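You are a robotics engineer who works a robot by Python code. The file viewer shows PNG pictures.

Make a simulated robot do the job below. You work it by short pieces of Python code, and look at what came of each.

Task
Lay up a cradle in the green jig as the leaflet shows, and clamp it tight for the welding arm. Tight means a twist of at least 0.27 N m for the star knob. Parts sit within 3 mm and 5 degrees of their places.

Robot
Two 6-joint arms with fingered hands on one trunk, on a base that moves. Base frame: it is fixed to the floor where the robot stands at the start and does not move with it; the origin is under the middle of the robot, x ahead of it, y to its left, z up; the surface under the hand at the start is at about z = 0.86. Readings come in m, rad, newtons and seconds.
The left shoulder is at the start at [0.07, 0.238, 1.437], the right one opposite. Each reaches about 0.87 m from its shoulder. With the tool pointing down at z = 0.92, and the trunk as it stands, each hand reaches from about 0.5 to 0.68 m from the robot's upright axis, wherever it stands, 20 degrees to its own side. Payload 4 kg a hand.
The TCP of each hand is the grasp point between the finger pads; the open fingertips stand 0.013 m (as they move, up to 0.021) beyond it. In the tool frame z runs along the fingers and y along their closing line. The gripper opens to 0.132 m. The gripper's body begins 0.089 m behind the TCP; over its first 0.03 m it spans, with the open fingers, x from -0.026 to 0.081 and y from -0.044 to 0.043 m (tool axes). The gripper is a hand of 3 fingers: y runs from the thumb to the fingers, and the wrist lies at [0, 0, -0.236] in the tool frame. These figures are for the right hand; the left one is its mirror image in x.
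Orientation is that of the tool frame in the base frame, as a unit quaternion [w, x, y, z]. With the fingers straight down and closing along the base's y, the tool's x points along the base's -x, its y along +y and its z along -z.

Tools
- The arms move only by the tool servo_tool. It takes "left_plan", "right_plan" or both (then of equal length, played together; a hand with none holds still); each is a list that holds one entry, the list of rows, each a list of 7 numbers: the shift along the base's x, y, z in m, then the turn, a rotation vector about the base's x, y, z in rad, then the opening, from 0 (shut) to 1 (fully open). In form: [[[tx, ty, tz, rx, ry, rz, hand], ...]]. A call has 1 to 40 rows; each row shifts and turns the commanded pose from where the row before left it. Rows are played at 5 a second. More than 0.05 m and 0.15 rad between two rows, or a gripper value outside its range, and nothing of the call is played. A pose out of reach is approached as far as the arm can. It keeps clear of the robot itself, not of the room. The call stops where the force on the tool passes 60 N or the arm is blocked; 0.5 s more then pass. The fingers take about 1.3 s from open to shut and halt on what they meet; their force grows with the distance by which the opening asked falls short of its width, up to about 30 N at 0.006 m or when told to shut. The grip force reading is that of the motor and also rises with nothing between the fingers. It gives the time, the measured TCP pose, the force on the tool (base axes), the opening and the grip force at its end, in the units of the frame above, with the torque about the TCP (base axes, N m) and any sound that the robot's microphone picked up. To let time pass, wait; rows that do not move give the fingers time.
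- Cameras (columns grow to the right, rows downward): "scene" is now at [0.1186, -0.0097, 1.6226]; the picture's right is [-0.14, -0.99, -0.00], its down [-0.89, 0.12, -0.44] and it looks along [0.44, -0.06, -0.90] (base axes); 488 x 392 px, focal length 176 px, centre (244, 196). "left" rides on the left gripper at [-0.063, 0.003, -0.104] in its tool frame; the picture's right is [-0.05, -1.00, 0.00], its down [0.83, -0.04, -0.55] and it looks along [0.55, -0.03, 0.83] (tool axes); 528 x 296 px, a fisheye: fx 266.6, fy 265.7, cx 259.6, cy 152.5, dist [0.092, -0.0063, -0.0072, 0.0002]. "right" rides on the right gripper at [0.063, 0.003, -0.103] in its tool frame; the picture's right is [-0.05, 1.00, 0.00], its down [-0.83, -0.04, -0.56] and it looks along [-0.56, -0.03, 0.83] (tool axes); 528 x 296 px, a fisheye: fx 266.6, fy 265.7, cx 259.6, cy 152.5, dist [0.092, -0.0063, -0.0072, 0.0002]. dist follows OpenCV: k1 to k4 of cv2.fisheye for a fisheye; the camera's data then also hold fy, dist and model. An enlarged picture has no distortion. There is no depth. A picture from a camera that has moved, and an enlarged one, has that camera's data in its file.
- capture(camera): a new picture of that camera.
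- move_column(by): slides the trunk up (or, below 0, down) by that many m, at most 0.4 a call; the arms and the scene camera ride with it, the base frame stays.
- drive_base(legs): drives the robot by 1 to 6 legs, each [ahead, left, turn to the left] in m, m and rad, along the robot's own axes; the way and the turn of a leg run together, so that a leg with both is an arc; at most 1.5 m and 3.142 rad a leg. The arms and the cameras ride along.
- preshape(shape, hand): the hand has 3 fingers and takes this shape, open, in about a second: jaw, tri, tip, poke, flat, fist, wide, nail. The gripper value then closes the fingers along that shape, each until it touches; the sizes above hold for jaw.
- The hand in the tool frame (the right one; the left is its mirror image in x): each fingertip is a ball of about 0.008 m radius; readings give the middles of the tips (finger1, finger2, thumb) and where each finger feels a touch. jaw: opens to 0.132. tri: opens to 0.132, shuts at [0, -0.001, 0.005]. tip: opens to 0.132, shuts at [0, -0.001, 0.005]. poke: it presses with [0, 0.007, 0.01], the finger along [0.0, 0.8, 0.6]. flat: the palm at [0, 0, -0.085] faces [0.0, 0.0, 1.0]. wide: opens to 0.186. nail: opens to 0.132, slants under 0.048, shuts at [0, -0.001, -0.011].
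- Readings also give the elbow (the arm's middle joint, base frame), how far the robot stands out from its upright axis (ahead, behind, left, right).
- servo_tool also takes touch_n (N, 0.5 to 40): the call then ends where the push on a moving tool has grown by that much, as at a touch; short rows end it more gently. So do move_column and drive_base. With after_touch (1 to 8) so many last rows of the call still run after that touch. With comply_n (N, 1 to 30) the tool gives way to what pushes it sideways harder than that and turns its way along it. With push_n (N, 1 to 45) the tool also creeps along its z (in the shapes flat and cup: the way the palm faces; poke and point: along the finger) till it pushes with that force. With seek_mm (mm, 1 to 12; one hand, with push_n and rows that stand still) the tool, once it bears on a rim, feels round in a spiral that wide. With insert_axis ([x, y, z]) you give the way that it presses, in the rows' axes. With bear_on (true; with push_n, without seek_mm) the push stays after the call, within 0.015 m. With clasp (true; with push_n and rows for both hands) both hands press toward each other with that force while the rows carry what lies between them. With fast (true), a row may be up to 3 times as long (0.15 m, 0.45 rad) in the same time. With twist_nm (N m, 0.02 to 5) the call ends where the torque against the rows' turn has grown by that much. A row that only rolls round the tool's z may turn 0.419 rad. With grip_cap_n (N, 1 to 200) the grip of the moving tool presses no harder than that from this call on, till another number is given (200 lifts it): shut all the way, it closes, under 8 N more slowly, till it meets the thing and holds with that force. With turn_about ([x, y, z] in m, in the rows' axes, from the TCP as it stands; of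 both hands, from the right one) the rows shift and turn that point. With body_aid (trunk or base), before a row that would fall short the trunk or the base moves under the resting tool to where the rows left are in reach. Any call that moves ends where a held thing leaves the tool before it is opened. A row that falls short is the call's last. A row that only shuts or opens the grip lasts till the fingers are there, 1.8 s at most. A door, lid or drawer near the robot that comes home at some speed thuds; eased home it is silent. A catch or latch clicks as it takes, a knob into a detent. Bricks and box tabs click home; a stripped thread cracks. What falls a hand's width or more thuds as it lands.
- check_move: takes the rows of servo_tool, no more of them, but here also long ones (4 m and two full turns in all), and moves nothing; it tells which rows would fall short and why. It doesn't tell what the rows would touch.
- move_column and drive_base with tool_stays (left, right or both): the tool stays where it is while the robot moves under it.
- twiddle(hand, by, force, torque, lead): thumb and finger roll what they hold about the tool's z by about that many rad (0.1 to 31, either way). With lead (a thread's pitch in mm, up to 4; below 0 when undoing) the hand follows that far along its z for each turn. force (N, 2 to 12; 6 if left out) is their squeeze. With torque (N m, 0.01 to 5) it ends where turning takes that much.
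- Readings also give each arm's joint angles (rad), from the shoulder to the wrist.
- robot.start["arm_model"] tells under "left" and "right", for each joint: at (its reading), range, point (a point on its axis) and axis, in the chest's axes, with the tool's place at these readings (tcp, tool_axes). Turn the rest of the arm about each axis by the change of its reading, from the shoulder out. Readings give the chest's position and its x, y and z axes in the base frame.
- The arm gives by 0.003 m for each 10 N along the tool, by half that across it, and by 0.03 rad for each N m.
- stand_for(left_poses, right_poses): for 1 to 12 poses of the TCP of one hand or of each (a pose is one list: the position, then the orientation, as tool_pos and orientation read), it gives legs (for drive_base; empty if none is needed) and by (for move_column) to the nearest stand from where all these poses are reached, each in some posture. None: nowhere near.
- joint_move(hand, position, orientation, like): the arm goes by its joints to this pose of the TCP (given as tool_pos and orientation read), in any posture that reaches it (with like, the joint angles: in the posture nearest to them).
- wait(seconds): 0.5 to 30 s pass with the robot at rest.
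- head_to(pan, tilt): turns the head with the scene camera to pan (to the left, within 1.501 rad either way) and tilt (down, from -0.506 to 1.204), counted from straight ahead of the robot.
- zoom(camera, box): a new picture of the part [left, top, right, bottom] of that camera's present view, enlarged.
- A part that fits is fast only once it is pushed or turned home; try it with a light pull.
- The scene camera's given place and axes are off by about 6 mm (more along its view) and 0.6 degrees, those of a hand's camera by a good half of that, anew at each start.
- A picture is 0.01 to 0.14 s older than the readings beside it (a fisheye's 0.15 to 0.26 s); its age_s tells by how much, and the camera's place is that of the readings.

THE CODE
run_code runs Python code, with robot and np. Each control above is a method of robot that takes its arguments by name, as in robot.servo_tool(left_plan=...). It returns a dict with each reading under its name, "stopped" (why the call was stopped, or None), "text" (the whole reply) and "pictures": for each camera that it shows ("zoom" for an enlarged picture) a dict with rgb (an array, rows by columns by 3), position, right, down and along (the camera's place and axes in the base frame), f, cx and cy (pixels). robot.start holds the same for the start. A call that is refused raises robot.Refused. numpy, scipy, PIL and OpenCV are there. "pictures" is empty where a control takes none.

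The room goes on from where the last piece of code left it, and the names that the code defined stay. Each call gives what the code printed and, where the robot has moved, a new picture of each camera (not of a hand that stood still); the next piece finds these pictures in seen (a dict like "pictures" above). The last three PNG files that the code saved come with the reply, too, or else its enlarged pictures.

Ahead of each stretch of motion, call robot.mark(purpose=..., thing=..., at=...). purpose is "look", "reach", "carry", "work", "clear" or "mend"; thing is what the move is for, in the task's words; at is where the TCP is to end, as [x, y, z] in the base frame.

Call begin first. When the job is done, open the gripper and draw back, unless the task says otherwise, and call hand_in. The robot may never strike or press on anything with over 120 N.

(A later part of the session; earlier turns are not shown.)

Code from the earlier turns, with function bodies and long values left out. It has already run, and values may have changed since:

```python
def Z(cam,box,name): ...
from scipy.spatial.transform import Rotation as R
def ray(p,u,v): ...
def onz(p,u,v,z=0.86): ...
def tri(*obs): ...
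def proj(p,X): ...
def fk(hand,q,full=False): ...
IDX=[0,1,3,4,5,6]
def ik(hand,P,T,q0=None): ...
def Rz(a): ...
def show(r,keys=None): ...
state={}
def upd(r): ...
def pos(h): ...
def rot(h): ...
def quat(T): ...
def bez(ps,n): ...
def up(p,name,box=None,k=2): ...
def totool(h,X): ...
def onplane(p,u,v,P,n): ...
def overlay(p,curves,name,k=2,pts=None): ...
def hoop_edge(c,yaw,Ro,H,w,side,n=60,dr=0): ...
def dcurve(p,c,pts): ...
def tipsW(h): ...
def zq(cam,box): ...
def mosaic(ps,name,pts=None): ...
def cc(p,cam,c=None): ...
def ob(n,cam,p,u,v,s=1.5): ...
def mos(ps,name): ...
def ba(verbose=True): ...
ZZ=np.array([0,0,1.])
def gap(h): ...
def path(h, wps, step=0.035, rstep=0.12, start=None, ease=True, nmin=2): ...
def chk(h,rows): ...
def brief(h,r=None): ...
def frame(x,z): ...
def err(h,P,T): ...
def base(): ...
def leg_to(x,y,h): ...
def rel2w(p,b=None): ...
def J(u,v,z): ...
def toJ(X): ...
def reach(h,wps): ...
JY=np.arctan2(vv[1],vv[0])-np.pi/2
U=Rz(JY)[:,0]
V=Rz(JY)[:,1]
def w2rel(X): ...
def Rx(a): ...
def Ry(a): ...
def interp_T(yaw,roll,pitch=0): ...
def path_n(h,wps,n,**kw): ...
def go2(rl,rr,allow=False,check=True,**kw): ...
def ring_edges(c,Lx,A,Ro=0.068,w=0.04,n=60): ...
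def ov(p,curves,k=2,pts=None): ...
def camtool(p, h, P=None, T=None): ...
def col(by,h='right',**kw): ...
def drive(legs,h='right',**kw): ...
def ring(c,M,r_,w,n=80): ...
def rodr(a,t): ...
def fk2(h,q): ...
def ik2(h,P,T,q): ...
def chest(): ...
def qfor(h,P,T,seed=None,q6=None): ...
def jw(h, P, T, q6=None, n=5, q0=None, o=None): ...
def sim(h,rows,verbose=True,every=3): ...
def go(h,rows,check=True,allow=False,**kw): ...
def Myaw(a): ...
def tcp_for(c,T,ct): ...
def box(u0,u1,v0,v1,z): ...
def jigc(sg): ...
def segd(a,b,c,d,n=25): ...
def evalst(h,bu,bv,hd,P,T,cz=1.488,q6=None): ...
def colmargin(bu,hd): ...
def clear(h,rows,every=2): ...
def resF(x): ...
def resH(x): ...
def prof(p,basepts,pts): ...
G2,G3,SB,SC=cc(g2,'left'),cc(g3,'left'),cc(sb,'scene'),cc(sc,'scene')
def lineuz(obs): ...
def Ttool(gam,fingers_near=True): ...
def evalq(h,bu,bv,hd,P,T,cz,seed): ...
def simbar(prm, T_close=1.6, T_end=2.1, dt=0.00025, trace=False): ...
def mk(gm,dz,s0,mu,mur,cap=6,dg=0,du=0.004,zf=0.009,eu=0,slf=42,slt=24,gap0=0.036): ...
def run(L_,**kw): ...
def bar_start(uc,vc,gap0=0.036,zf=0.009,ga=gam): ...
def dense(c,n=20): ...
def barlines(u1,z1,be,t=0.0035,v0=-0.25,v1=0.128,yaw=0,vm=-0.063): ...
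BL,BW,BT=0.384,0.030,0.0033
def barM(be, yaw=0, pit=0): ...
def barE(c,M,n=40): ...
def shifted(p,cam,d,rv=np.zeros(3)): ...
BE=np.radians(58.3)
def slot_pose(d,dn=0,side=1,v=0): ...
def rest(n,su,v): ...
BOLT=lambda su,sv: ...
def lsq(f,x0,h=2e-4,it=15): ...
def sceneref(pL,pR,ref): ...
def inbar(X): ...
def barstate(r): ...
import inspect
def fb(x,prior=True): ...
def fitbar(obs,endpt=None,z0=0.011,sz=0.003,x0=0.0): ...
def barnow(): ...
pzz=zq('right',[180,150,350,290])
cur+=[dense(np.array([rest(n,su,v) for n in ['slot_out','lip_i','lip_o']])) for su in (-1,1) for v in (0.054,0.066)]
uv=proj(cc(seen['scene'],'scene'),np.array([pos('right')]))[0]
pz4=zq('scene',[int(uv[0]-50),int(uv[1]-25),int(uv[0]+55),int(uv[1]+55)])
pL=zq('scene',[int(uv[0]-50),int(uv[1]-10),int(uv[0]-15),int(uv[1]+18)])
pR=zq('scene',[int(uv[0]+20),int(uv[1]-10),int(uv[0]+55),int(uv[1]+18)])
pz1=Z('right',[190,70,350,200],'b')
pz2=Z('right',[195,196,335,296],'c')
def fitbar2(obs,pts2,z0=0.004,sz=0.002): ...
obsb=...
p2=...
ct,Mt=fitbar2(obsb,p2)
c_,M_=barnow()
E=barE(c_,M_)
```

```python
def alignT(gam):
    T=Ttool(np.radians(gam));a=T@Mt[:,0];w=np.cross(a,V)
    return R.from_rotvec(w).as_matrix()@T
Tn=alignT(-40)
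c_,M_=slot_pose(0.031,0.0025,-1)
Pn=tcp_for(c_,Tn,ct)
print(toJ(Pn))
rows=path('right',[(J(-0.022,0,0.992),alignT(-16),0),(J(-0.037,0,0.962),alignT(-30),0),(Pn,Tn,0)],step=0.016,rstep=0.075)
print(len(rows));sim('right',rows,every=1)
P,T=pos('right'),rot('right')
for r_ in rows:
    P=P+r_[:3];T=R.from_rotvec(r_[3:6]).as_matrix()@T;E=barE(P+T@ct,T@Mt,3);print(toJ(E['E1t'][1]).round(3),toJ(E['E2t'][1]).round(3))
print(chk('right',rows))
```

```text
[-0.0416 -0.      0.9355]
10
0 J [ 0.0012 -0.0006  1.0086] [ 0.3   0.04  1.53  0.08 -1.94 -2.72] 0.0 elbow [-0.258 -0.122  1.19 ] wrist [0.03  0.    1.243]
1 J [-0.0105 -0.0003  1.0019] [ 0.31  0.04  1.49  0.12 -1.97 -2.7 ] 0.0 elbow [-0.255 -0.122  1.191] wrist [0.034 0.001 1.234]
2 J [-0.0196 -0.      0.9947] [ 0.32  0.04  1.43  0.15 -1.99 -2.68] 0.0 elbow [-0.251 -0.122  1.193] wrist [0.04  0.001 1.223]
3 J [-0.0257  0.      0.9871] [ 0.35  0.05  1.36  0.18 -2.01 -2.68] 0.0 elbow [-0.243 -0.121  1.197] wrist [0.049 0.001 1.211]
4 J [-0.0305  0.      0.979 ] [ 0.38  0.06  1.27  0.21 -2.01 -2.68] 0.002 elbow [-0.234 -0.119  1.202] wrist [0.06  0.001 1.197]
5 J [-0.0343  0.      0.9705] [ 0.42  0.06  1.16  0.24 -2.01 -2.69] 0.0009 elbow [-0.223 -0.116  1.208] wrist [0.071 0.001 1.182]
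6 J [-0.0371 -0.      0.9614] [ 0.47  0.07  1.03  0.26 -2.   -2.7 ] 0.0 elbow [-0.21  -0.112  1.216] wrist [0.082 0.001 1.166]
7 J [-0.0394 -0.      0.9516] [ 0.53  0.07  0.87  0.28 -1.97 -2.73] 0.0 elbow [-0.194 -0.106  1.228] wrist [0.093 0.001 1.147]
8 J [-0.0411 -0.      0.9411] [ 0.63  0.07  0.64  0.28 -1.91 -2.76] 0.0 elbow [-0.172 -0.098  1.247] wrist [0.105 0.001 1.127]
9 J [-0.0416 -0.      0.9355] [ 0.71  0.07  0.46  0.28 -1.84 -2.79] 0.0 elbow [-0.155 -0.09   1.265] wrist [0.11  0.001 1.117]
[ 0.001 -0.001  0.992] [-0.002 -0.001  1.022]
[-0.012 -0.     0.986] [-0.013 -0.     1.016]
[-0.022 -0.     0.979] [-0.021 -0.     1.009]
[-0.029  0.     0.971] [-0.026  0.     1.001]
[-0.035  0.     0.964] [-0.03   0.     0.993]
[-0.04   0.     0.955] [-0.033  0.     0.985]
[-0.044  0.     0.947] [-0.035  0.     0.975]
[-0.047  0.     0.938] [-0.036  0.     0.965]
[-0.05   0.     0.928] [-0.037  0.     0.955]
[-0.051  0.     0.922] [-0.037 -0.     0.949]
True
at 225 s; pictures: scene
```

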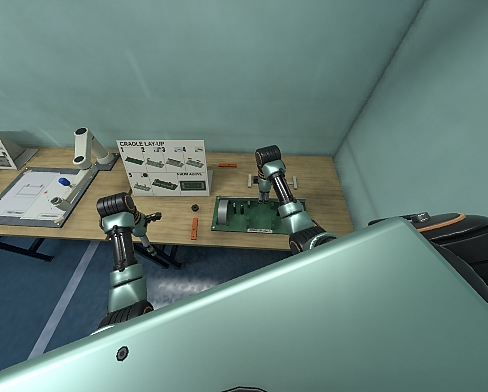

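```python
c_,M_=slot_pose(0.031,0.003,-1)
Pn=tcp_for(c_,Tn,ct)
rows=path('right',[(J(-0.022,0,0.992),alignT(-14),0),(J(-0.037,0,0.962),alignT(-28.5),0),(Pn,Tn,0)],step=0.016,rstep=0.075)
r=go('right',rows)
print(np.array(state['right_fingertips']),toJ(pos('right')))
pz1=Z('right',[190,70,350,200],'b')
pz2=Z('right',[195,196,335,296],'c')
uv=proj(cc(seen['scene'],'scene'),np.array([pos('right')]))[0];print(uv)
pL=zq('scene',[int(uv[0]-48),int(uv[1]-16),int(uv[0]-8),int(uv[1]+16)])
pR=zq('scene',[int(uv[0]+8),int(uv[1]-16),int(uv[0]+48),int(uv[1]+16)])
mos([pL,pR],'a')
```

```text
t 228.4 stopped None pos [ 0.2455 -0.3144  0.935 ] gap 0.0024 grip 12.2 F [0.9, 0.1, -2.9] M [-0.02, -0.02, -0.02] q [0.651, 0.068, 0.0, 0.585, 0.283, -1.894, -2.775]
   right_touch [[0.0105, 0.004, 0.004], [-0.0123, 0.0052, 0.0045], [-0.0002, 0.0013, 0.0035]]
[[ 0.0123  0.0096  0.0046]
 [-0.0124  0.0097  0.0049]
 [-0.0005 -0.0052  0.0027]] [-0.0403 -0.0006  0.935 ]
b (528, 528, 3) {'position': array([ 0.2972, -0.3871,  1.018 ]), 'right': array([-0.737 ,  0.2222,  0.6383]), 'down': array([0.5543, 0.739 , 0.3827]), 'along': array([-0.3867,  0.6359, -0.668 ]), 'f': 838.5, 'cx': 228.0, 'cy': 323.4, 'age_s': 0.199}
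c (528, 528, 3) {'position': array([ 0.2972, -0.3871,  1.018 ]), 'right': array([-0.737 ,  0.2222,  0.6383]), 'down': array([0.5543, 0.739 , 0.3827]), 'along': array([-0.3867,  0.6359, -0.668 ]), 'f': 915.1, 'cx': 242.6, 'cy': -83.8, 'age_s': 0.199}
[260.9958 215.7701]
at 228 s; pictures: scene, right, b.png, c.png, a.png
```

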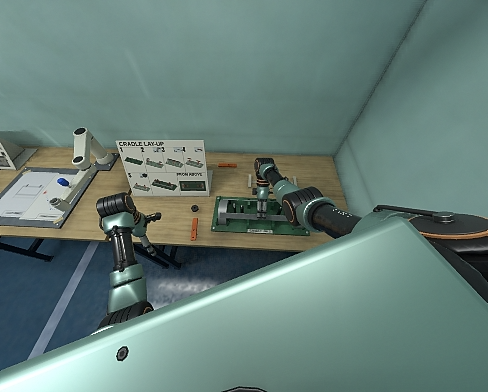

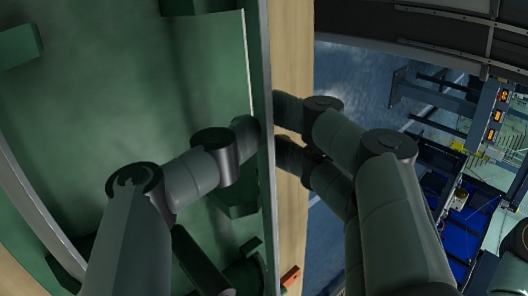

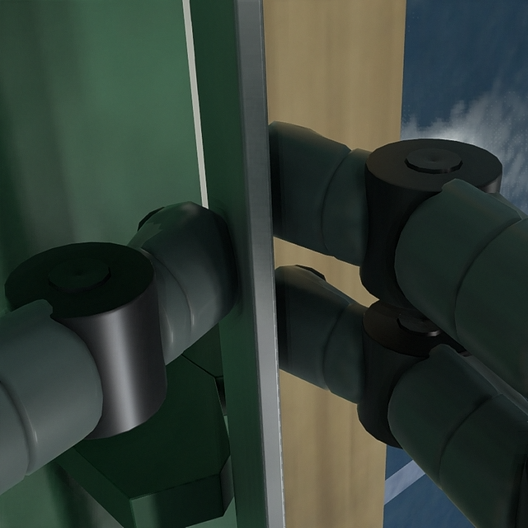

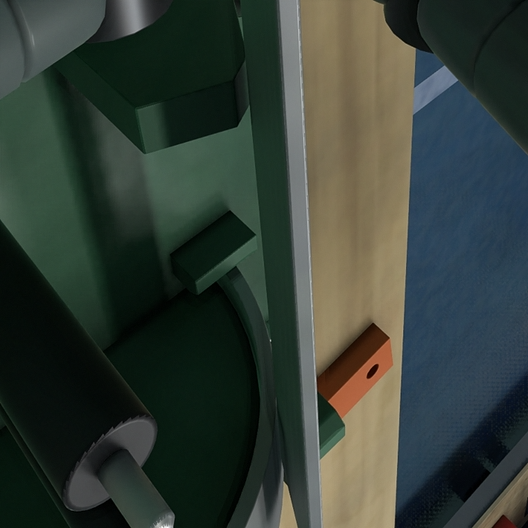

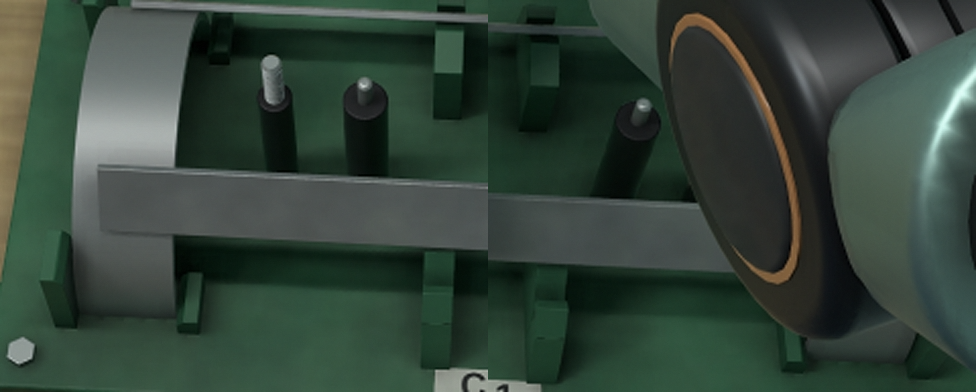

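```python
def fitbar3(obs,pts2,lines,z0=0.002,sz=0.002):
    P,T=pos('right'),rot('right')
    def mk(x):
        c=P+T@x[:3]
        M=T@R.from_rotvec(x[3:6]).as_matrix()@np.array([[-1,0,0],[0,0,-1],[0,-1,0.]]).T
        return c,M
    def f(x):
        c,M=mk(x);E=barE(c,M)
        o=[dcurve(shifted(p,'right',x[6:9]),E[k][10:],pts)/1.5 for p,k,pts in obs]
        o+=[dcurve(shifted(p,'scene',x[9:12],x[12:15]),E[k],pts)/1.5 for p,k,pts in lines]
        for p,cam,k,i,uv,sg in pts2:
            X=E[k][i] if isinstance(k,str) else k
            o.append((proj(shifted(p,cam,x[6:9]) if cam=='right' else shifted(p,cam,x[9:12],x[12:15]),X)[0]-uv)/sg)
        return np.r_[np.concatenate(o),(x[2]-z0)/sz,x[6:9]/0.001,x[9:12]/0.003,x[12:15]/0.003]
    x,res=lsq(f,[0,0,z0,0.15,0,0]+[0]*9)
    print('c tool',x[:3],'rot deg',np.degrees(x[3:6]).round(1),x[6:],res.round(1))
    c,M=mk(x);return x[:3],T.T@M
obsb=[(pz1,'E2t',[(238,0),(268,527)]),(pz1,'E2b',[(263,0),(285,527)]),
(pz2,'E1t',[(240,0),(287,483)]),(pz2,'E2t',[(278,0),(310,527)]),(pz2,'E2b',[(299,0),(321,527)])]
p2=[(pz2,'right','E1t',-1,(287,483),6),(pL,'scene','E2b',-1,(99,169),1.5),(pL,'scene','E1b',-1,(99,231),1.5),
(pL,'scene',J(0,0.1275,0.9675),0,(271,60),2),(pL,'scene',J(0,0.092,0.954),0,(365,82),2),(pL,'scene',BOLT(-1,1),0,(22,350),1.5),(pR,'scene',J(0,-0.092,0.954),0,(155,103),2),
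(pL,'scene',rest('lip_o',-1,0.06),0,(437,322),2),(pR,'scene',rest('lip_o',-1,-0.06),0,(62,339),2),
(pz2,'right',rest('apex',-1,0.066),0,(238,127),3),(pz2,'right',rest('apex',-1,0.054),0,(235,82),3),(pz2,'right',rest('innertop',-1,0.054),0,(135,107),3)]
ln=[(pR,'E2b',[(0,199),(205,205)]),(pR,'E1b',[(0,263),(240,272)]),(pL,'E2b',[(487,186)]),(pL,'E1b',[(487,249)])]
ct2,Mt2=fitbar3(obsb,p2,ln)
c_=pos('right')+rot('right')@ct2;M_=rot('right')@Mt2;E=barE(c_,M_,33)
nN=-np.sin(BE)*U+np.cos(BE)*ZZ;sN=np.cos(BE)*U+np.sin(BE)*ZZ
def sl(X): d=X-J(0,0,0.8725);return np.array([d@V,d@nN,d@sN]).round(4)
for k in ('E1t','E1b','E2t'): print(k,[sl(E[k][i]) for i in (0,11,21,32)])
print(sl(c_))
```

```text
c tool [-0.0016  0.002  -0.    ] rot deg [11.4 -0.3 -1.4] [-0.0023 -0.0002 -0.0028  0.0022 -0.0013  0.0007 -0.001  -0.0006  0.005 ] [ 3.1  1.  -1.7 -2.  -0.7  3.4  1.4  0.6 -2.1 -2.5  1.8 -1.6  1.4 -1.3  0.1 -0.7 -0.5 -0.7 -2.  -2.8  0.  -1.5  0.8  5.1  0.1  5.1 -1.2  4.7  1.5
  6.6  0.2 -8.8  1.8 -8.9 -0.5  1.1 -1.2  0.3  0.6  1.1 -1.  -2.3 -0.2 -2.8  0.7 -0.4  0.2 -0.3 -0.2  1.7]
E1t [array([-0.1909,  0.0671,  0.0174]), array([-0.0589,  0.0667,  0.0174]), array([0.0611, 0.0664, 0.0175]), array([0.1931, 0.066 , 0.0176])]
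E1b [array([-0.1909,  0.0704,  0.0172]), array([-0.0589,  0.07  ,  0.0172]), array([0.0611, 0.0696, 0.0173]), array([0.1931, 0.0693, 0.0174])]
E2t [array([-0.1909,  0.0688,  0.0473]), array([-0.0589,  0.0685,  0.0474]), array([0.0611, 0.0681, 0.0474]), array([0.1931, 0.0677, 0.0475])]
[0.0011 0.0691 0.0323]
at 228 s; pictures: none, as the robot has not moved
```

```python
st=[(0.004,0.001),(0.005,0.0012),(0.005,0),(0.005,0),(0.004,-0.0003),(0.003,-0.0004),(0.003,-0.0004),(0.002,-0.0002),(0.002,0),(0.002,0),(0.0015,0)]
rows=[list(-a*sN+b*nN-(0.0002*V if i<2 else 0))+[0,0,0,0] for i,(a,b) in enumerate(st)]
P0=pos('right')
r=go('right',rows,touch_n=4,allow=True)
d=pos('right')-P0;print('moved',d@sN,d@nN,d@V,'F',np.array(state['right_force'])@sN,np.array(state['right_force'])@nN)
pz2=Z('right',[175,176,335,296],'c')
uv=proj(cc(seen['scene'],'scene'),np.array([pos('right')]))[0];print(uv)
pL=zq('scene',[int(uv[0]-48),int(uv[1]-16),int(uv[0]-8),int(uv[1]+16)])
pR=zq('scene',[int(uv[0]+8),int(uv[1]-16),int(uv[0]+48),int(uv[1]+16)])
mos([pL,pR],'a')
```

```text
t 230.7 stopped stopped in row 9 (right hand): the force on the tool changed by as much as was asked; the commanded pose now lies on the row's line, as far along as the tool got pos [ 0.2313 -0.3115  0.9111] gap 0.0024 grip 12.2 F [2.1, -0.2, -3.9] M [-0.01, 0.02, 0.02] q [0.628, 0.058, 0.0, 0.548, 0.276, -1.834, -2.782]
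   right_touch [[0.0114, 0.004, 0.0045], [-0.0123, 0.0041, 0.0038], [-0.0002, 0.0006, 0.0045]]
   stopped in row 9 (right hand) the force on the tool changed by as much as was asked; the commanded pose now lies on the row's line, as far along as the tool got
moved -0.02794956136645326 -0.00022875199003989568 0.00017231352215478211 F -2.214637404555498 -3.836100175422991
c (528, 528, 3) {'position': array([ 0.2821, -0.3836,  0.9941]), 'right': array([-0.7375,  0.2232,  0.6373]), 'down': array([0.5536, 0.7402, 0.3814]), 'along': array([-0.3866,  0.6343, -0.6695]), 'f': 796.0, 'cx': 279.7, 'cy': -9.6, 'age_s': 0.209}
[260.6304 221.2008]
at 231 s; pictures: scene, right, c.png, a.png
```

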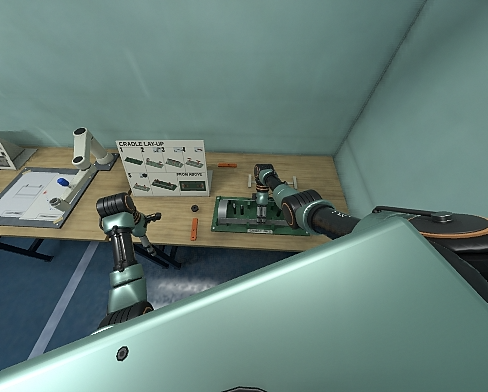

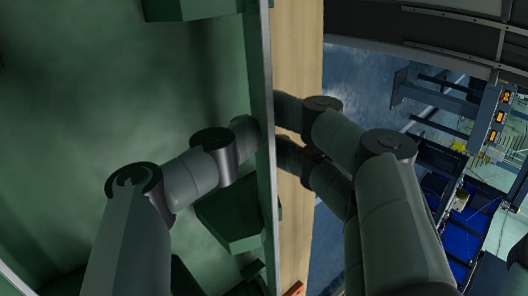

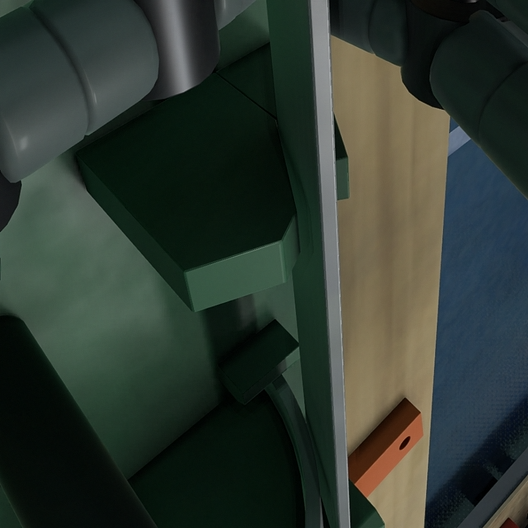

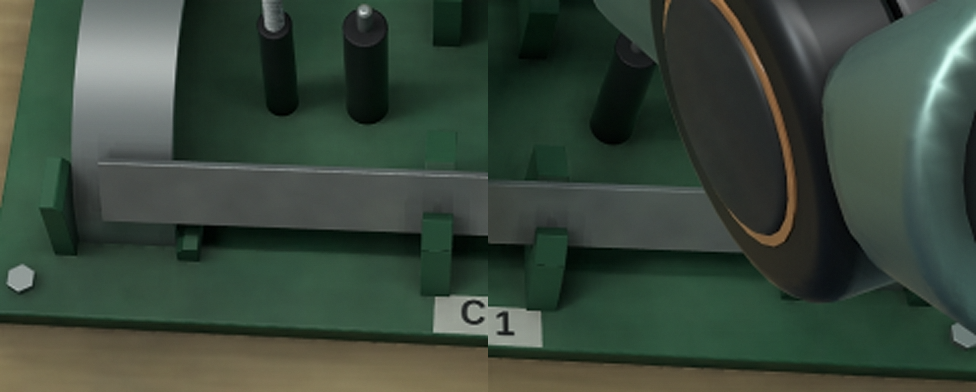

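```python
st=[(0.001,-0.0006),(0.0015,-0.0004),(0.0015,0),(0.0015,0),(0.0015,0),(0.0015,0),(0.001,0)]
rows=[list(-a*sN+b*nN)+[0,0,0,0] for i,(a,b) in enumerate(st)]
r=go('right',rows,touch_n=6,allow=True)
d=pos('right')-P0;print('moved',d@sN,d@nN,d@V,'F',np.array(state['right_force'])@sN,np.array(state['right_force'])@nN)
pz2=Z('right',[175,176,335,296],'c')
pL=zq('scene',[int(uv[0]-48),int(uv[1]-16),int(uv[0]-8),int(uv[1]+16)])
pR=zq('scene',[int(uv[0]+8),int(uv[1]-16),int(uv[0]+48),int(uv[1]+16)])
mos([pL,pR],'a')
```

```text
t 232.2 stopped stopped in row 5 (right hand): the force on the tool changed by as much as was asked; the commanded pose now lies on the row's line, as far along as the tool got pos [ 0.2288 -0.3108  0.9096] gap 0.0029 grip 12.3 F [1.7, -0.7, -0.9] M [0.02, -0.01, 0.0] q [0.639, 0.058, 0.0, 0.518, 0.274, -1.817, -2.787]
   right_touch [[0.0119, 0.0039, 0.004], [-0.0118, 0.0046, 0.0039], [-0.0002, 0.0015, 0.0025]]
   stopped in row 5 (right hand) the force on the tool changed by as much as was asked; the commanded pose now lies on the row's line, as far along as the tool got
moved -0.030585235213656595 0.0011841892951919841 0.00038869350194914253 F 0.1808804143378364 -2.005617360794436
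c (528, 528, 3) {'position': array([ 0.2808, -0.3848,  0.9921]), 'right': array([-0.7362,  0.2229,  0.639 ]), 'down': array([0.5544, 0.7401, 0.3806]), 'along': array([-0.3881,  0.6345, -0.6684]), 'f': 796.0, 'cx': 279.7, 'cy': -9.6, 'age_s': 0.204}
at 232 s; pictures: scene, c.png, a.png
```

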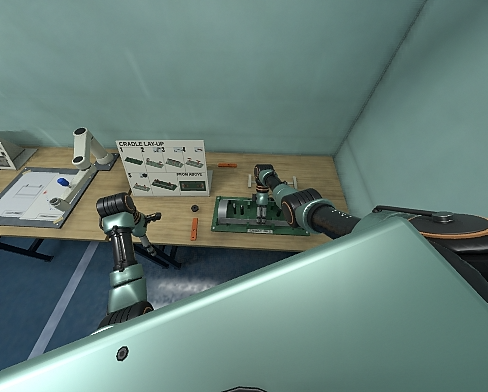

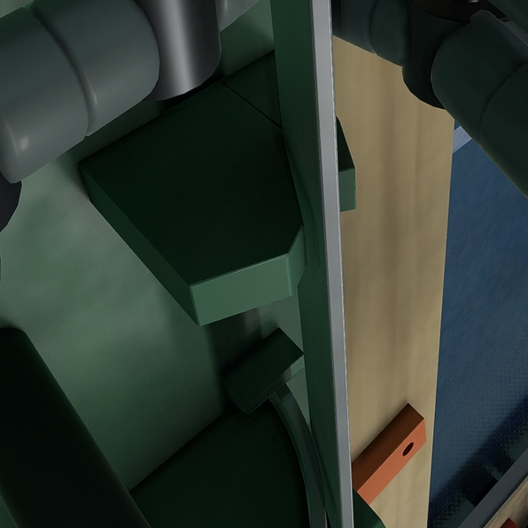

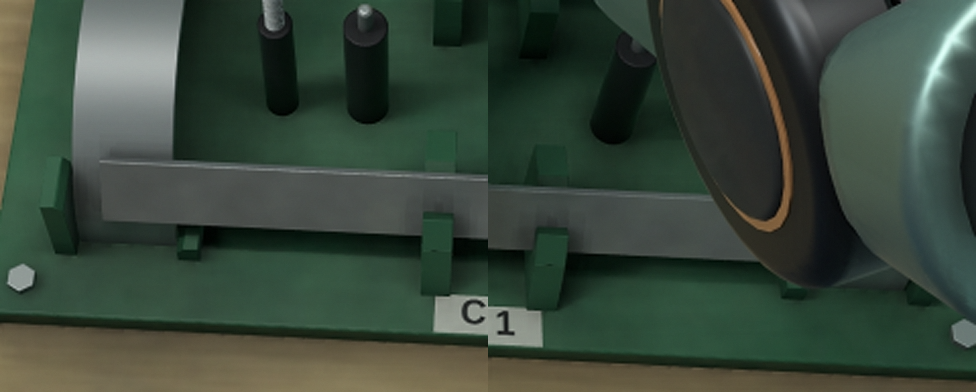

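```python
ref=[('L',J(0,0.092,0.954),(365,9)),('L',BOLT(-1,1),(22,277)),('R',BOLT(-1,-1),(476,333)),('L',rest('lip_o',-1,0.06),(437,250)),('R',rest('lip_o',-1,-0.06),(62,265))]
qL,qR=sceneref(pL,pR,ref)
c0_,M0_=slot_pose(0,0,-1);E0=barE(c0_,M0_)
overlay(qL,[E0['E1t'],E0['E2t']],'a');overlay(qR,[E0['E1t'],E0['E2t']],'b')
for nm,q,pts in [('L',qL,[(101,162),(103,220),(400,173),(400,234)]),('R',qR,[(5,188),(5,250),(180,195),(250,261)])]:
    print(nm,[sl(onplane(q,a,b,c0_+nN*BT/2,nN)) for a,b in pts])
print(sl(E0['E1t'][0]),sl(E0['E2t'][0]))
pz3=Z('right',[235,235,295,295],'c')
```

```text
ref residual [ -0.5  12.2  -1.6   8.7  -0.4  12.8  -0.  -17.3   2.3 -16.2]
L [array([0.192 , 0.0713, 0.0169]), array([ 0.192 ,  0.0713, -0.0102]), array([0.0754, 0.0713, 0.0188]), array([ 0.0746,  0.0713, -0.0095])]
R [array([-0.036 ,  0.0713,  0.0187]), array([-0.0385,  0.0713, -0.0101]), array([-0.103 ,  0.0713,  0.0195]), array([-0.1337,  0.0713, -0.0093])]
[ 0.192   0.0713 -0.0155] [0.192  0.0713 0.0145]
c (528, 528, 3) {'position': array([ 0.2808, -0.3848,  0.9921]), 'right': array([-0.7362,  0.2229,  0.639 ]), 'down': array([0.5544, 0.7401, 0.3806]), 'along': array([-0.3881,  0.6345, -0.6684]), 'f': 1969.7, 'cx': 220.4, 'cy': -620.4, 'age_s': 0.204}
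at 232 s; pictures: a.png, b.png, c.png
```

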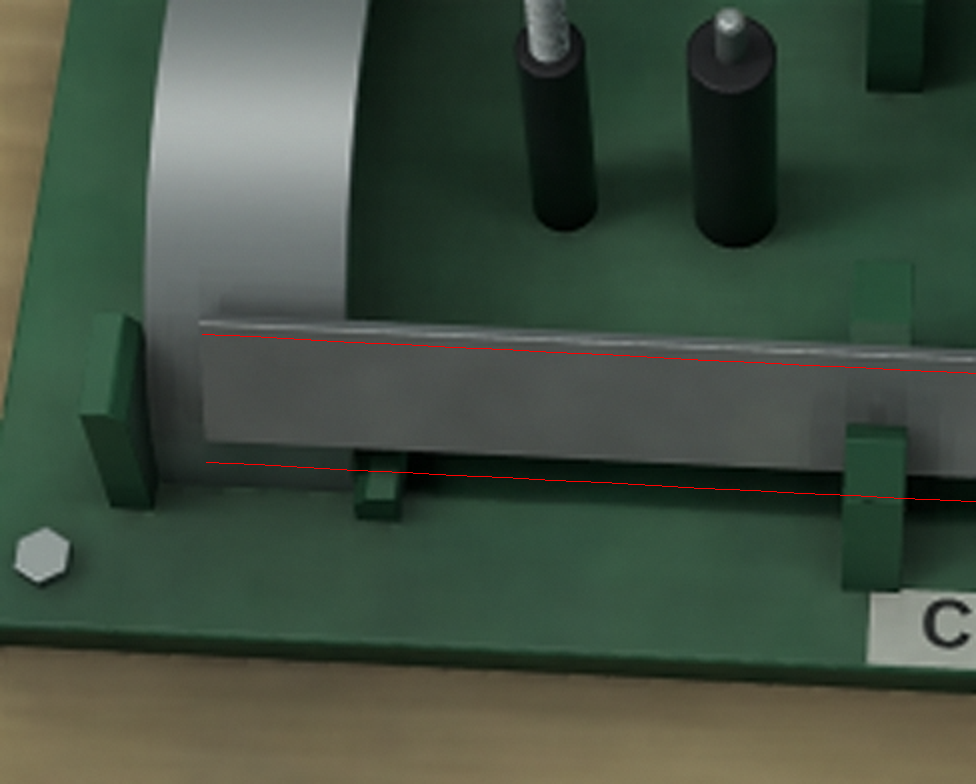

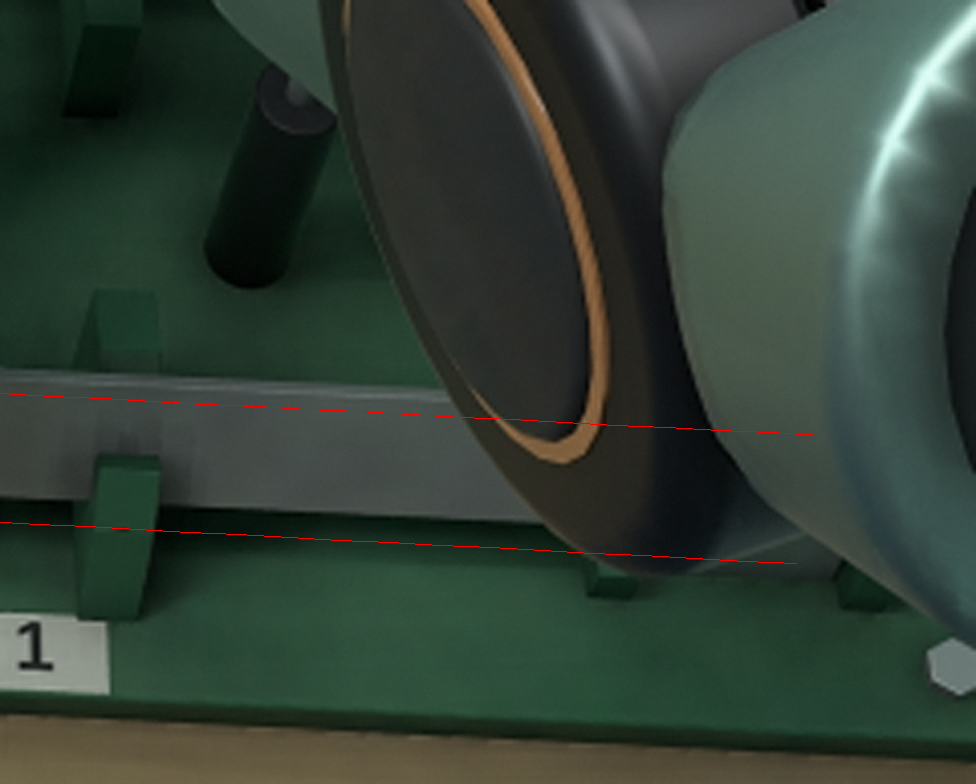

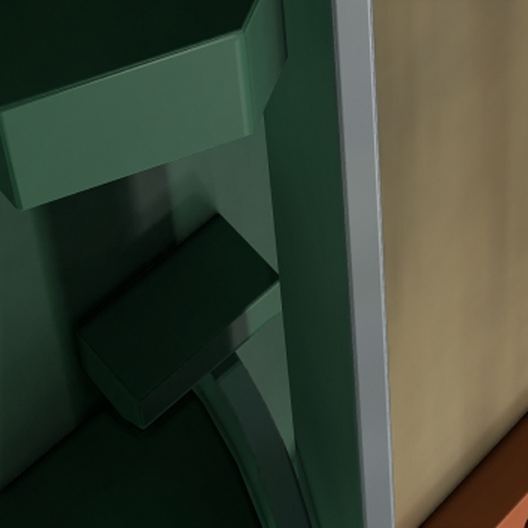

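```python
ref=[('L',J(0,0.092,0.954),(365,9)),('L',BOLT(-1,1),(22,277)),('R',BOLT(-1,-1),(476,333))]
qL,qR=sceneref(pL,pR,ref)
cur=[E0['E1t'],E0['E2t']]+[dense(np.array([rest(n,-1,v) for n in ['slot_out','lip_i','lip_o']])) for v in (0.054,0.066,-0.054,-0.066)]
overlay(qL,cur,'a');overlay(qR,cur,'b')
for nm,q,pts in [('L',qL,[(101,162),(103,220),(400,173),(400,234)]),('R',qR,[(5,188),(5,250),(180,195),(250,261)])]:
    print(nm,[sl(onplane(q,a,b,c0_+nN*BT/2,nN)) for a,b in pts])
```

```text
ref residual [-0.2  1.1 -0.3 -0.8  0.5 -0.3]
L [array([0.1925, 0.0713, 0.0121]), array([ 0.1926,  0.0713, -0.015 ]), array([0.0755, 0.0713, 0.0136]), array([ 0.0747,  0.0713, -0.0148])]
R [array([-0.0363,  0.0713,  0.0131]), array([-0.0387,  0.0713, -0.0157]), array([-0.1036,  0.0713,  0.0137]), array([-0.1343,  0.0713, -0.0152])]
at 232 s; pictures: a.png, b.png
```

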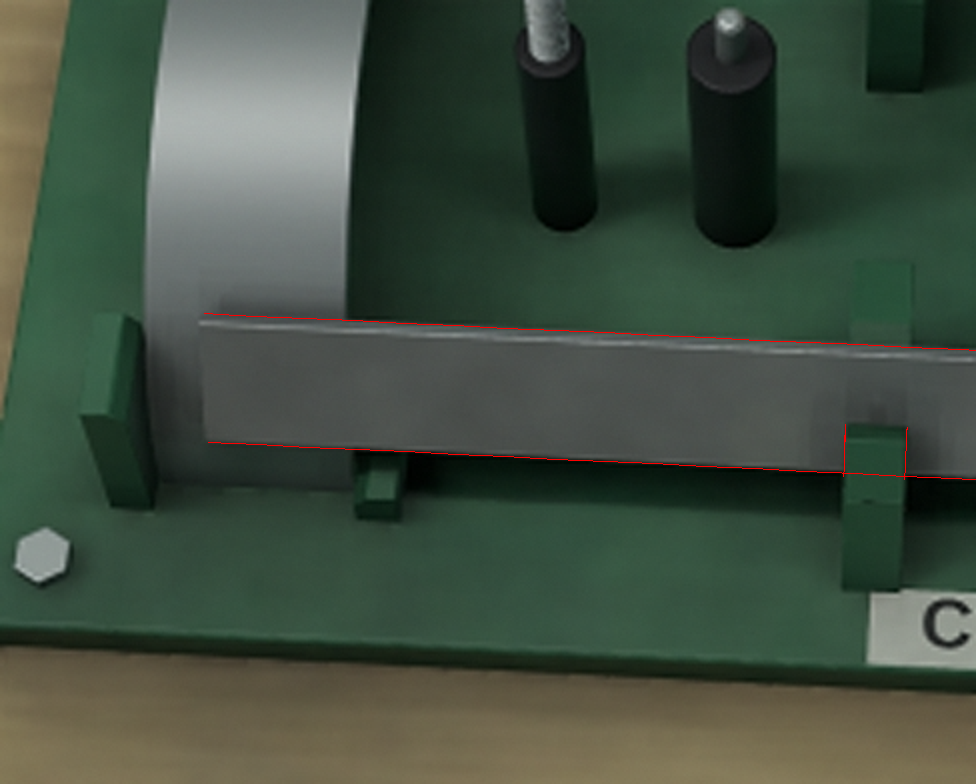

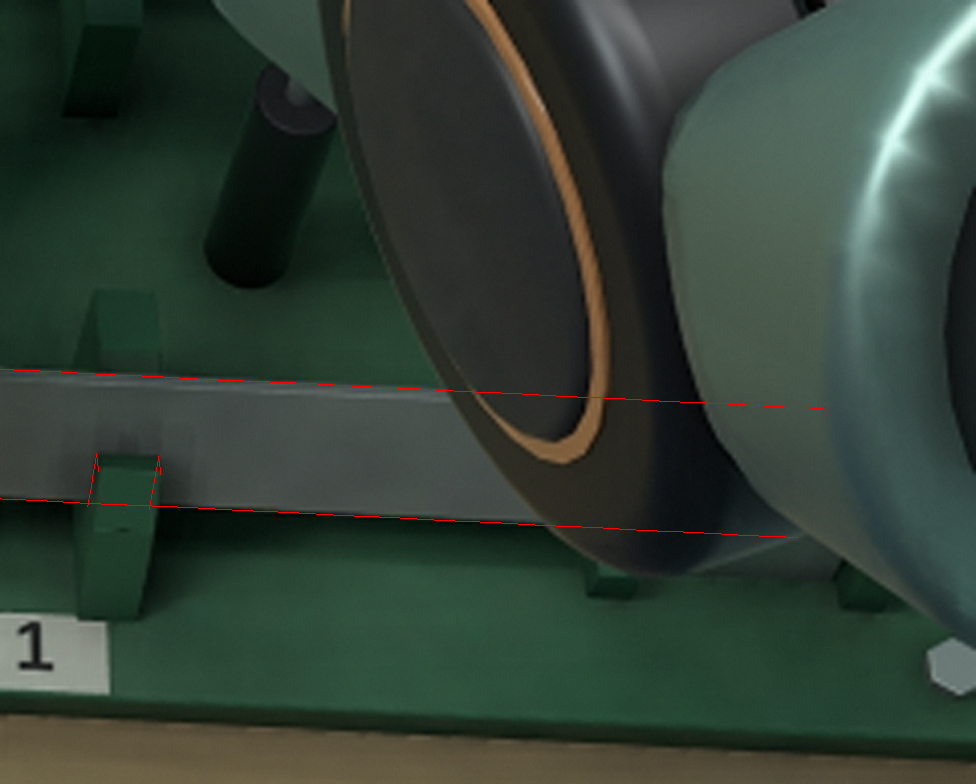

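```python
for k in state:
    if 'out' in k or 'stand' in k: print(k,state[k])
SA=J(0.334,0.212,0.8745);TA=frame(-V,-ZZ)
for bu,bv,hd in [(-0.25,0.03,35),(-0.27,0.03,35),(-0.27,0.06,32),(-0.25,0.10,28),(-0.27,0.10,28),(-0.29,0.1,33),(-0.29,0.06,40)]:
    o=[]
    for dz in (0,0.08):
        q,e,cl=evalst('right',bu,bv,hd,SA+dz*ZZ,TA,1.486,-2.7);o.append((q[IDX].round(2).tolist(),float(round(e,4)),float(round(cl,3))))
    print((bu,bv,hd),o,round(colmargin(bu,hd),3))
print(w2rel(pos('left')),w2rel(pos('right')))
SB=J(-0.085,0.3225,0.8745);TB=frame(U,-ZZ)
for bu,bv,hd in [(-0.54,0,0),(-0.55,0,0),(-0.54,0.02,0),(-0.54,0.02,5)]:
    o=[]
    for h,P_,T_,q6 in [('left',SB,TB,None),('left',J(0,0.145,0.955),frame(V,-ZZ),None),('left',J(0,0.145,1.0),frame(V,-ZZ),None),('left',J(0.015,0.339,0.88),frame(V,-ZZ),None),('right',J(0,-0.145,0.955),frame(V,-ZZ),0),('right',J(0,-0.145,1.0),frame(V,-ZZ),0)]:
        q,e,cl=evalst(h,bu,bv,hd,P_,T_,1.486,q6);o.append((q[IDX].round(2).tolist(),float(round(e,4))))
    print((bu,bv,hd));[print('   ',a) for a in o]
```

```text
stands out [0.621, 0.257, 0.294, 0.327]
left joints allow a turn about the tool's z of [2.967, -2.967]
right joints allow a turn about the tool's z of [5.76, -0.175]
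Traceback (most recent call last):
  File "code157", line 7, in <module>
    q,e,cl=evalst('right',bu,bv,hd,SA+dz*ZZ,TA,1.486,-2.7);o.append((q[IDX].round(2).tolist(),float(round(e,4)),float(round(cl,3))))
           ~~~~~~^^^^^^^^^^^^^^^^^^^^^^^^^^^^^^^^^^^^^^^^^
  File "code81", line 11, in evalst
    q,e=ik2(h,Bc.T@(P-C),Bc.T@T,s);pts=C+fk2(h,q)[2]@Bc.T
        ~~~^^^^^^^^^^^^^^^^^^^^^^^
  File "code69", line 15, in ik2
    p,t,pts,axs=fk2(h,q);e=np.r_[P-p,0.3*R.from_matrix(T@t.T).as_rotvec()]
                ~~~^^^^^
  File "code69", line 11, in fk2
    return Rm@np.array(m['tcp'])+t,Rm@TA[h],np.array(pts),np.array(axs)
                                      ~~^^^
IndexError: only integers, slices (`:`), ellipsis (`...`), numpy.newaxis (`None`) and integer or boolean arrays are valid indices
at 232 s; pictures: none, as the robot has not moved
```

```python
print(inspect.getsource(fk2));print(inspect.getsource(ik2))
am=robot.start['arm_model'];print(am['right']['tool_axes'])
def _ta(h):
    a=am[h]['tool_axes']
    a=np.array([a[k] for k in 'xyz'],float) if isinstance(a,dict) else np.array(a,float)
    return a.T
TA={h:_ta(h) for h in('left','right')}
for h in TA:
    u_,_,vt_=np.linalg.svd(TA[h]);TA[h]=u_@vt_
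    C,Bc=chest();p_,t_,_,_=fk2(h,np.array(state[h+'_joint angles']))
    print(h,(C+Bc@p_-pos(h)).round(4),R.from_matrix(Bc@t_@rot(h).T).as_rotvec().round(4))
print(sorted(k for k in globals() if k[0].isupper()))
```

```text
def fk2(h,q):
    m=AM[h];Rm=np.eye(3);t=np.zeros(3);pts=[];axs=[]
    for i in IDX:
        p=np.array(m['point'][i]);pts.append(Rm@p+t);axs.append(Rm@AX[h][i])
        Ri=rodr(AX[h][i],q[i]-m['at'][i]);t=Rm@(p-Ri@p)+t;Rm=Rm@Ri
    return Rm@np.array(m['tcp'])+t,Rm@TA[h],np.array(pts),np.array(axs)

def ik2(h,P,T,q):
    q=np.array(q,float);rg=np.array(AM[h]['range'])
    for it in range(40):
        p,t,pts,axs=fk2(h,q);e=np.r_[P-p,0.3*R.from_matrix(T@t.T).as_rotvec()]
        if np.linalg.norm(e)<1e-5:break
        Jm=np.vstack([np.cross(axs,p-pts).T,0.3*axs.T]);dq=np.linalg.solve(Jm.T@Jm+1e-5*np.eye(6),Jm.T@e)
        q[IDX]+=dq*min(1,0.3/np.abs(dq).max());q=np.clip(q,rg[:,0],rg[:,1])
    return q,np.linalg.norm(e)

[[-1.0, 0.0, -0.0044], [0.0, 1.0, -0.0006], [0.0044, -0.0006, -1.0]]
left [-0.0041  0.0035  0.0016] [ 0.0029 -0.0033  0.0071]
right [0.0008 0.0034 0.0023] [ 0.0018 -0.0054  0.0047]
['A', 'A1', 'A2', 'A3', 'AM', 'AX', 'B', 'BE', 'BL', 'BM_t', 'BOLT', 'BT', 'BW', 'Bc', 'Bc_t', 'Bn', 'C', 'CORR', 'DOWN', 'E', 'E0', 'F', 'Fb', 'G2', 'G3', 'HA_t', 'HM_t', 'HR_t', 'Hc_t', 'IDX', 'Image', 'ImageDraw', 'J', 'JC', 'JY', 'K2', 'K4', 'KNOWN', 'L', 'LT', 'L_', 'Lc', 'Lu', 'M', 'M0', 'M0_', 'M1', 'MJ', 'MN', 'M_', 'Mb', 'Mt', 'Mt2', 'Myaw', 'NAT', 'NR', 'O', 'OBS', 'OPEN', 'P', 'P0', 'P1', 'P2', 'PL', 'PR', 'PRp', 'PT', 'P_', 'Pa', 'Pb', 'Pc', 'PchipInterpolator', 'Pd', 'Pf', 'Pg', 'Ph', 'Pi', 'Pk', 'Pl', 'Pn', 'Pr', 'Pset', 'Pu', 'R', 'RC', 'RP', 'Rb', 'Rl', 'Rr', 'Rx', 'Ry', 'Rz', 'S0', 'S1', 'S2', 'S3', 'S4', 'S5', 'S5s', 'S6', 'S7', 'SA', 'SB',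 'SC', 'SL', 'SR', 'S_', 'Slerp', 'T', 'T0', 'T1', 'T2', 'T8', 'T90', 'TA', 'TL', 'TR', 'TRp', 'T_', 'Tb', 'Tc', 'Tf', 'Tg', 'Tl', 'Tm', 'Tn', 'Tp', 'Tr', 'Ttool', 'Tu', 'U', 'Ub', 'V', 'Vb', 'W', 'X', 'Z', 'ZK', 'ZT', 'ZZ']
at 232 s; pictures: none, as the robot has not moved
```

```python
sA=J(0.334,0.212,0.8745);tA=frame(-V,-ZZ)
for bu,bv,hd in [(-0.25,0.03,35),(-0.27,0.03,35),(-0.27,0.06,32),(-0.25,0.10,28),(-0.27,0.10,28),(-0.29,0.1,33),(-0.29,0.06,40)]:
    o=[]
    for dz in (0,0.08):
        q,e,cl=evalst('right',bu,bv,hd,sA+dz*ZZ,tA,1.486,-2.7);o.append((q[IDX].round(2).tolist(),float(round(e,4)),float(round(cl,3))))
    print((bu,bv,hd),o,round(colmargin(bu,hd),3))
print(w2rel(pos('left')),w2rel(pos('right')))
sB=J(-0.085,0.3225,0.8745);tB=frame(U,-ZZ)
for bu,bv,hd in [(-0.54,0,0),(-0.55,0,0),(-0.54,0.02,5)]:
    o=[]
    for h,P_,T_,q6 in [('left',sB,tB,1.5),('left',J(0,0.145,0.955),frame(V,-ZZ),None),('left',J(0,0.145,1.0),frame(V,-ZZ),None),('left',J(0.015,0.339,0.88),frame(V,-ZZ),None),('right',J(0,-0.145,0.955),frame(V,-ZZ),0),('right',J(0,-0.145,1.0),frame(V,-ZZ),0)]:
        q,e,cl=evalst(h,bu,bv,hd,P_,T_,1.486,q6);o.append((q[IDX].round(2).tolist(),float(round(e,4))))
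    print((bu,bv,hd));[print('   ',a) for a in o]
```

```text
(-0.25, 0.03, 35) [([0.78, -0.08, 0.3, -0.06, -1.09, -2.44], 0.0, 0.109), ([0.58, -0.1, 0.94, -0.08, -1.52, -2.47], 0.0, 0.128)] 0.062
(-0.27, 0.03, 35) [([0.76, -0.06, 0.39, -0.05, -1.15, -2.47], 0.0122, 0.109), ([0.65, -0.07, 0.82, -0.06, -1.47, -2.48], 0.0, 0.128)] 0.082
(-0.27, 0.06, 32) [([0.93, -0.07, 0.03, -0.05, -0.97, -2.5], 0.0083, 0.108), ([0.62, -0.08, 0.87, -0.07, -1.49, -2.53], 0.0, 0.127)] 0.086
(-0.25, 0.1, 28) [([0.64, -0.1, 0.57, -0.09, -1.21, -2.56], 0.0, 0.106), ([0.52, -0.12, 1.03, -0.11, -1.56, -2.59], 0.0, 0.125)] 0.073
(-0.27, 0.1, 28) [([0.85, -0.08, 0.18, -0.06, -1.03, -2.56], 0.003, 0.106), ([0.59, -0.1, 0.92, -0.08, -1.51, -2.59], 0.0, 0.126)] 0.093
(-0.29, 0.1, 33) [([0.77, 0.01, 0.34, 0.01, -1.11, -2.58], 0.0, 0.106), ([0.58, 0.02, 0.95, 0.01, -1.53, -2.58], 0.0, 0.126)] 0.105
(-0.29, 0.06, 40) [([0.69, 0.08, 0.48, 0.07, -1.18, -2.52], 0.0, 0.107), ([0.54, 0.09, 0.99, 0.08, -1.54, -2.49], 0.0, 0.127)] 0.094
[0.4798 0.2406 1.0025] [ 0.4208 -0.2171  0.9096]
(-0.54, 0, 0)
    ([0.15, 0.19, 1.29, 0.19, -1.44, -1.62], 0.0)
    ([0.42, -0.2, 1.17, -0.18, -1.6, 0.08], 0.0)
    ([0.42, -0.22, 1.31, -0.2, -1.74, 0.06], 0.0)
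    ([0.57, 0.17, 0.7, 0.15, -1.28, -0.14], 0.0)
    ([0.42, -0.2, 1.17, -0.18, -1.6, 0.08], 0.0)
    ([0.42, -0.22, 1.31, -0.2, -1.74, 0.06], 0.0)
(-0.55, 0, 0)
    ([0.18, 0.19, 1.25, 0.19, -1.44, -1.63], 0.0)
    ([0.45, -0.19, 1.12, -0.17, -1.58, 0.08], 0.0)
    ([0.45, -0.21, 1.26, -0.19, -1.72, 0.06], 0.0)
    ([0.63, 0.17, 0.59, 0.14, -1.23, -0.15], 0.0)
    ([0.45, -0.19, 1.12, -0.17, -1.58, 0.08], 0.0)
    ([0.45, -0.21, 1.26, -0.19, -1.72, 0.06], 0.0)
(-0.54, 0.02, 5)
    ([0.22, 0.05, 1.22, 0.05, -1.44, 3.0], 0.4817)
    ([0.49, -0.32, 1.02, -0.28, -1.53, 0.08], 0.0)
    ([0.48, -0.35, 1.17, -0.31, -1.67, 0.05], 0.0)
    ([0.7, 0.05, 0.49, 0.04, -1.19, -0.14], 0.0)
    ([0.34, -0.06, 1.3, -0.06, -1.65, 0.1], 0.0)
    ([0.35, -0.07, 1.43, -0.06, -1.79, 0.1], 0.0)
at 232 s; pictures: none, as the robot has not moved
```

```python
F1=(-0.272,0.085,36)
def relpose(st,P,T):
    # pose now that becomes (P,T) once the base is at stand st
    b=base();B1=Rz(JY+np.radians(st[2]));O1=J(st[0],st[1],0);B0=Rz(b[2]);O0=np.r_[b[:2],0]
    return O0+B0@(B1.T@(P-O1)),B0@B1.T@T
Pp,Tp=relpose(F1,J(0.334,0.212,0.975),tA);print(toJ(Pp))
P0=pos('right');T0=rot('right')
rows=[[0,0,0,0,0,0,0.13],[0,0,0,0,0,0,0.13]]+path('right',[(P0+0.032*sN,T0,0.13),(J(-0.005,0,0.968),Ttool(np.radians(-24)),0.2),(Pp,Tp,0.38)],step=0.022,rstep=0.1,start=(P0,T0,0.13))
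sim('right',rows,every=1)
robot.mark(purpose='clear',thing='second flat bar',at=[float(a) for a in Pp])
r=go('right',rows,grip_cap_n=200)
uv=proj(cc(seen['scene'],'scene'),np.array([J(-0.05,0,0.9)]))[0]
pz4=Z('scene',[int(uv[0]-52),int(uv[1]-45),int(uv[0]+52),int(uv[1]+25)],'a')
```

```text
[0.0894 0.0237 0.975 ]
0 J [-0.0573 -0.0002  0.9096] [ 0.65  0.06  0.49  0.28 -1.8  -2.79] 0.0 elbow [-0.164 -0.09   1.249] wrist [0.094 0.001 1.091]
1 J [-0.0573 -0.0002  0.9096] [ 0.65  0.06  0.49  0.28 -1.8  -2.79] 0.0 elbow [-0.164 -0.09   1.249] wrist [0.094 0.001 1.091]
2 J [-0.0517 -0.0002  0.92  ] [ 0.65  0.07  0.53  0.28 -1.84 -2.78] 0.0 elbow [-0.165 -0.092  1.249] wrist [0.1   0.001 1.101]
3 J [-0.04   -0.0002  0.9374] [ 0.66  0.08  0.57  0.28 -1.89 -2.78] 0.0 elbow [-0.161 -0.093  1.251] wrist [0.111 0.001 1.119]
4 J [-0.0281 -0.0008  0.9517] [ 0.56  0.08  0.84  0.28 -1.96 -2.75] 0.0 elbow [-0.184 -0.104  1.23 ] wrist [0.104 0.    1.148]
5 J [-0.0156 -0.0012  0.9634] [ 0.5   0.08  1.01  0.25 -1.97 -2.74] 0.0 elbow [-0.197 -0.11   1.22 ] wrist [ 0.096 -0.001  1.171]
6 J [-0.0013  0.0007  0.9687] [ 0.47  0.08  1.1   0.22 -1.94 -2.73] 0.0 elbow [-0.204 -0.113  1.215] wrist [0.09  0.    1.186]
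7 J [0.0152 0.004  0.9711] [ 0.46  0.07  1.15  0.2  -1.9  -2.68] 0.0 elbow [-0.208 -0.113  1.213] wrist [0.087 0.002 1.196]
8 J [0.034  0.0081 0.973 ] [ 0.46  0.07  1.18  0.16 -1.84 -2.64] 0.0 elbow [-0.209 -0.111  1.212] wrist [0.086 0.005 1.203]
9 J [0.0547 0.0133 0.9742] [ 0.47  0.06  1.18  0.11 -1.77 -2.6 ] 0.0 elbow [-0.208 -0.107  1.213] wrist [0.086 0.011 1.208]
10 J [0.0774 0.0199 0.9749] [ 0.48  0.04  1.16  0.06 -1.69 -2.55] 0.0 elbow [-0.205 -0.101  1.216] wrist [0.088 0.019 1.211]
11 J [0.0894 0.0237 0.975 ] [ 0.5   0.03  1.14  0.03 -1.64 -2.53] 0.0 elbow [-0.203 -0.097  1.218] wrist [0.089 0.024 1.211]
t 235.9 stopped None pos [ 0.3802 -0.3154  0.9757] gap 0.0483 grip 0.0 F [-0.2, -0.4, 0.0] M [0.0, 0.01, -0.06] q [0.501, 0.026, 0.0, 1.147, 0.024, -1.646, -2.529]
a (392, 488, 3) {'position': array([-0.1049, -0.1892,  1.6793]), 'right': array([-0.1363, -0.9907,  0.001 ]), 'down': array([-0.8343,  0.1143, -0.5394]), 'along': array([ 0.5342, -0.0743, -0.8421]), 'f': 828.0, 'cx': 168.9, 'cy': 125.6, 'age_s': 0.044}
at 236 s; pictures: scene, right, a.png
```

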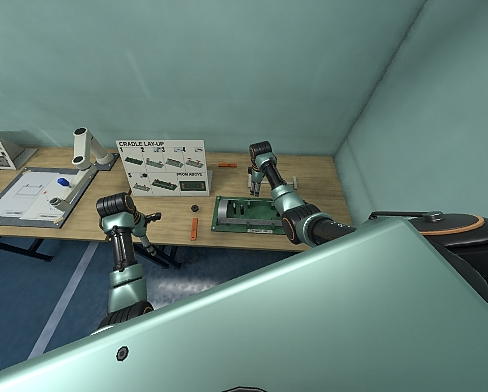

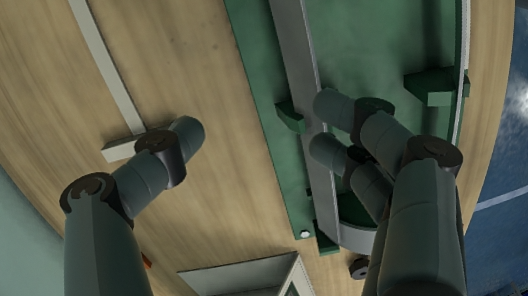

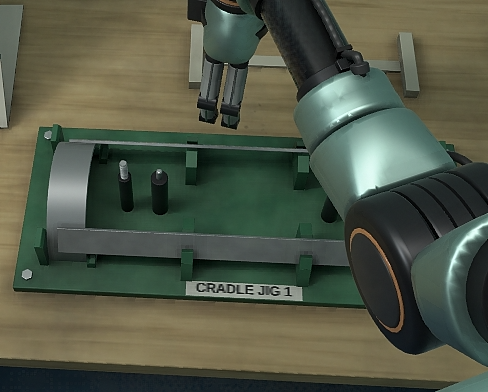

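```python
p1=zq('scene',[175,145,210,172]);p2=zq('scene',[178,170,213,197])
mos([p1,p2],'a')
p3=zq('scene',[125,170,160,197]);p4=zq('scene',[148,170,183,197])
mos([p3,p4],'b')
p5=zq('scene',[210,150,245,178]);p6=zq('scene',[170,200,220,242])
mos([p5,p6],'c')
```

```text
at 236 s; pictures: a.png, b.png, c.png
```

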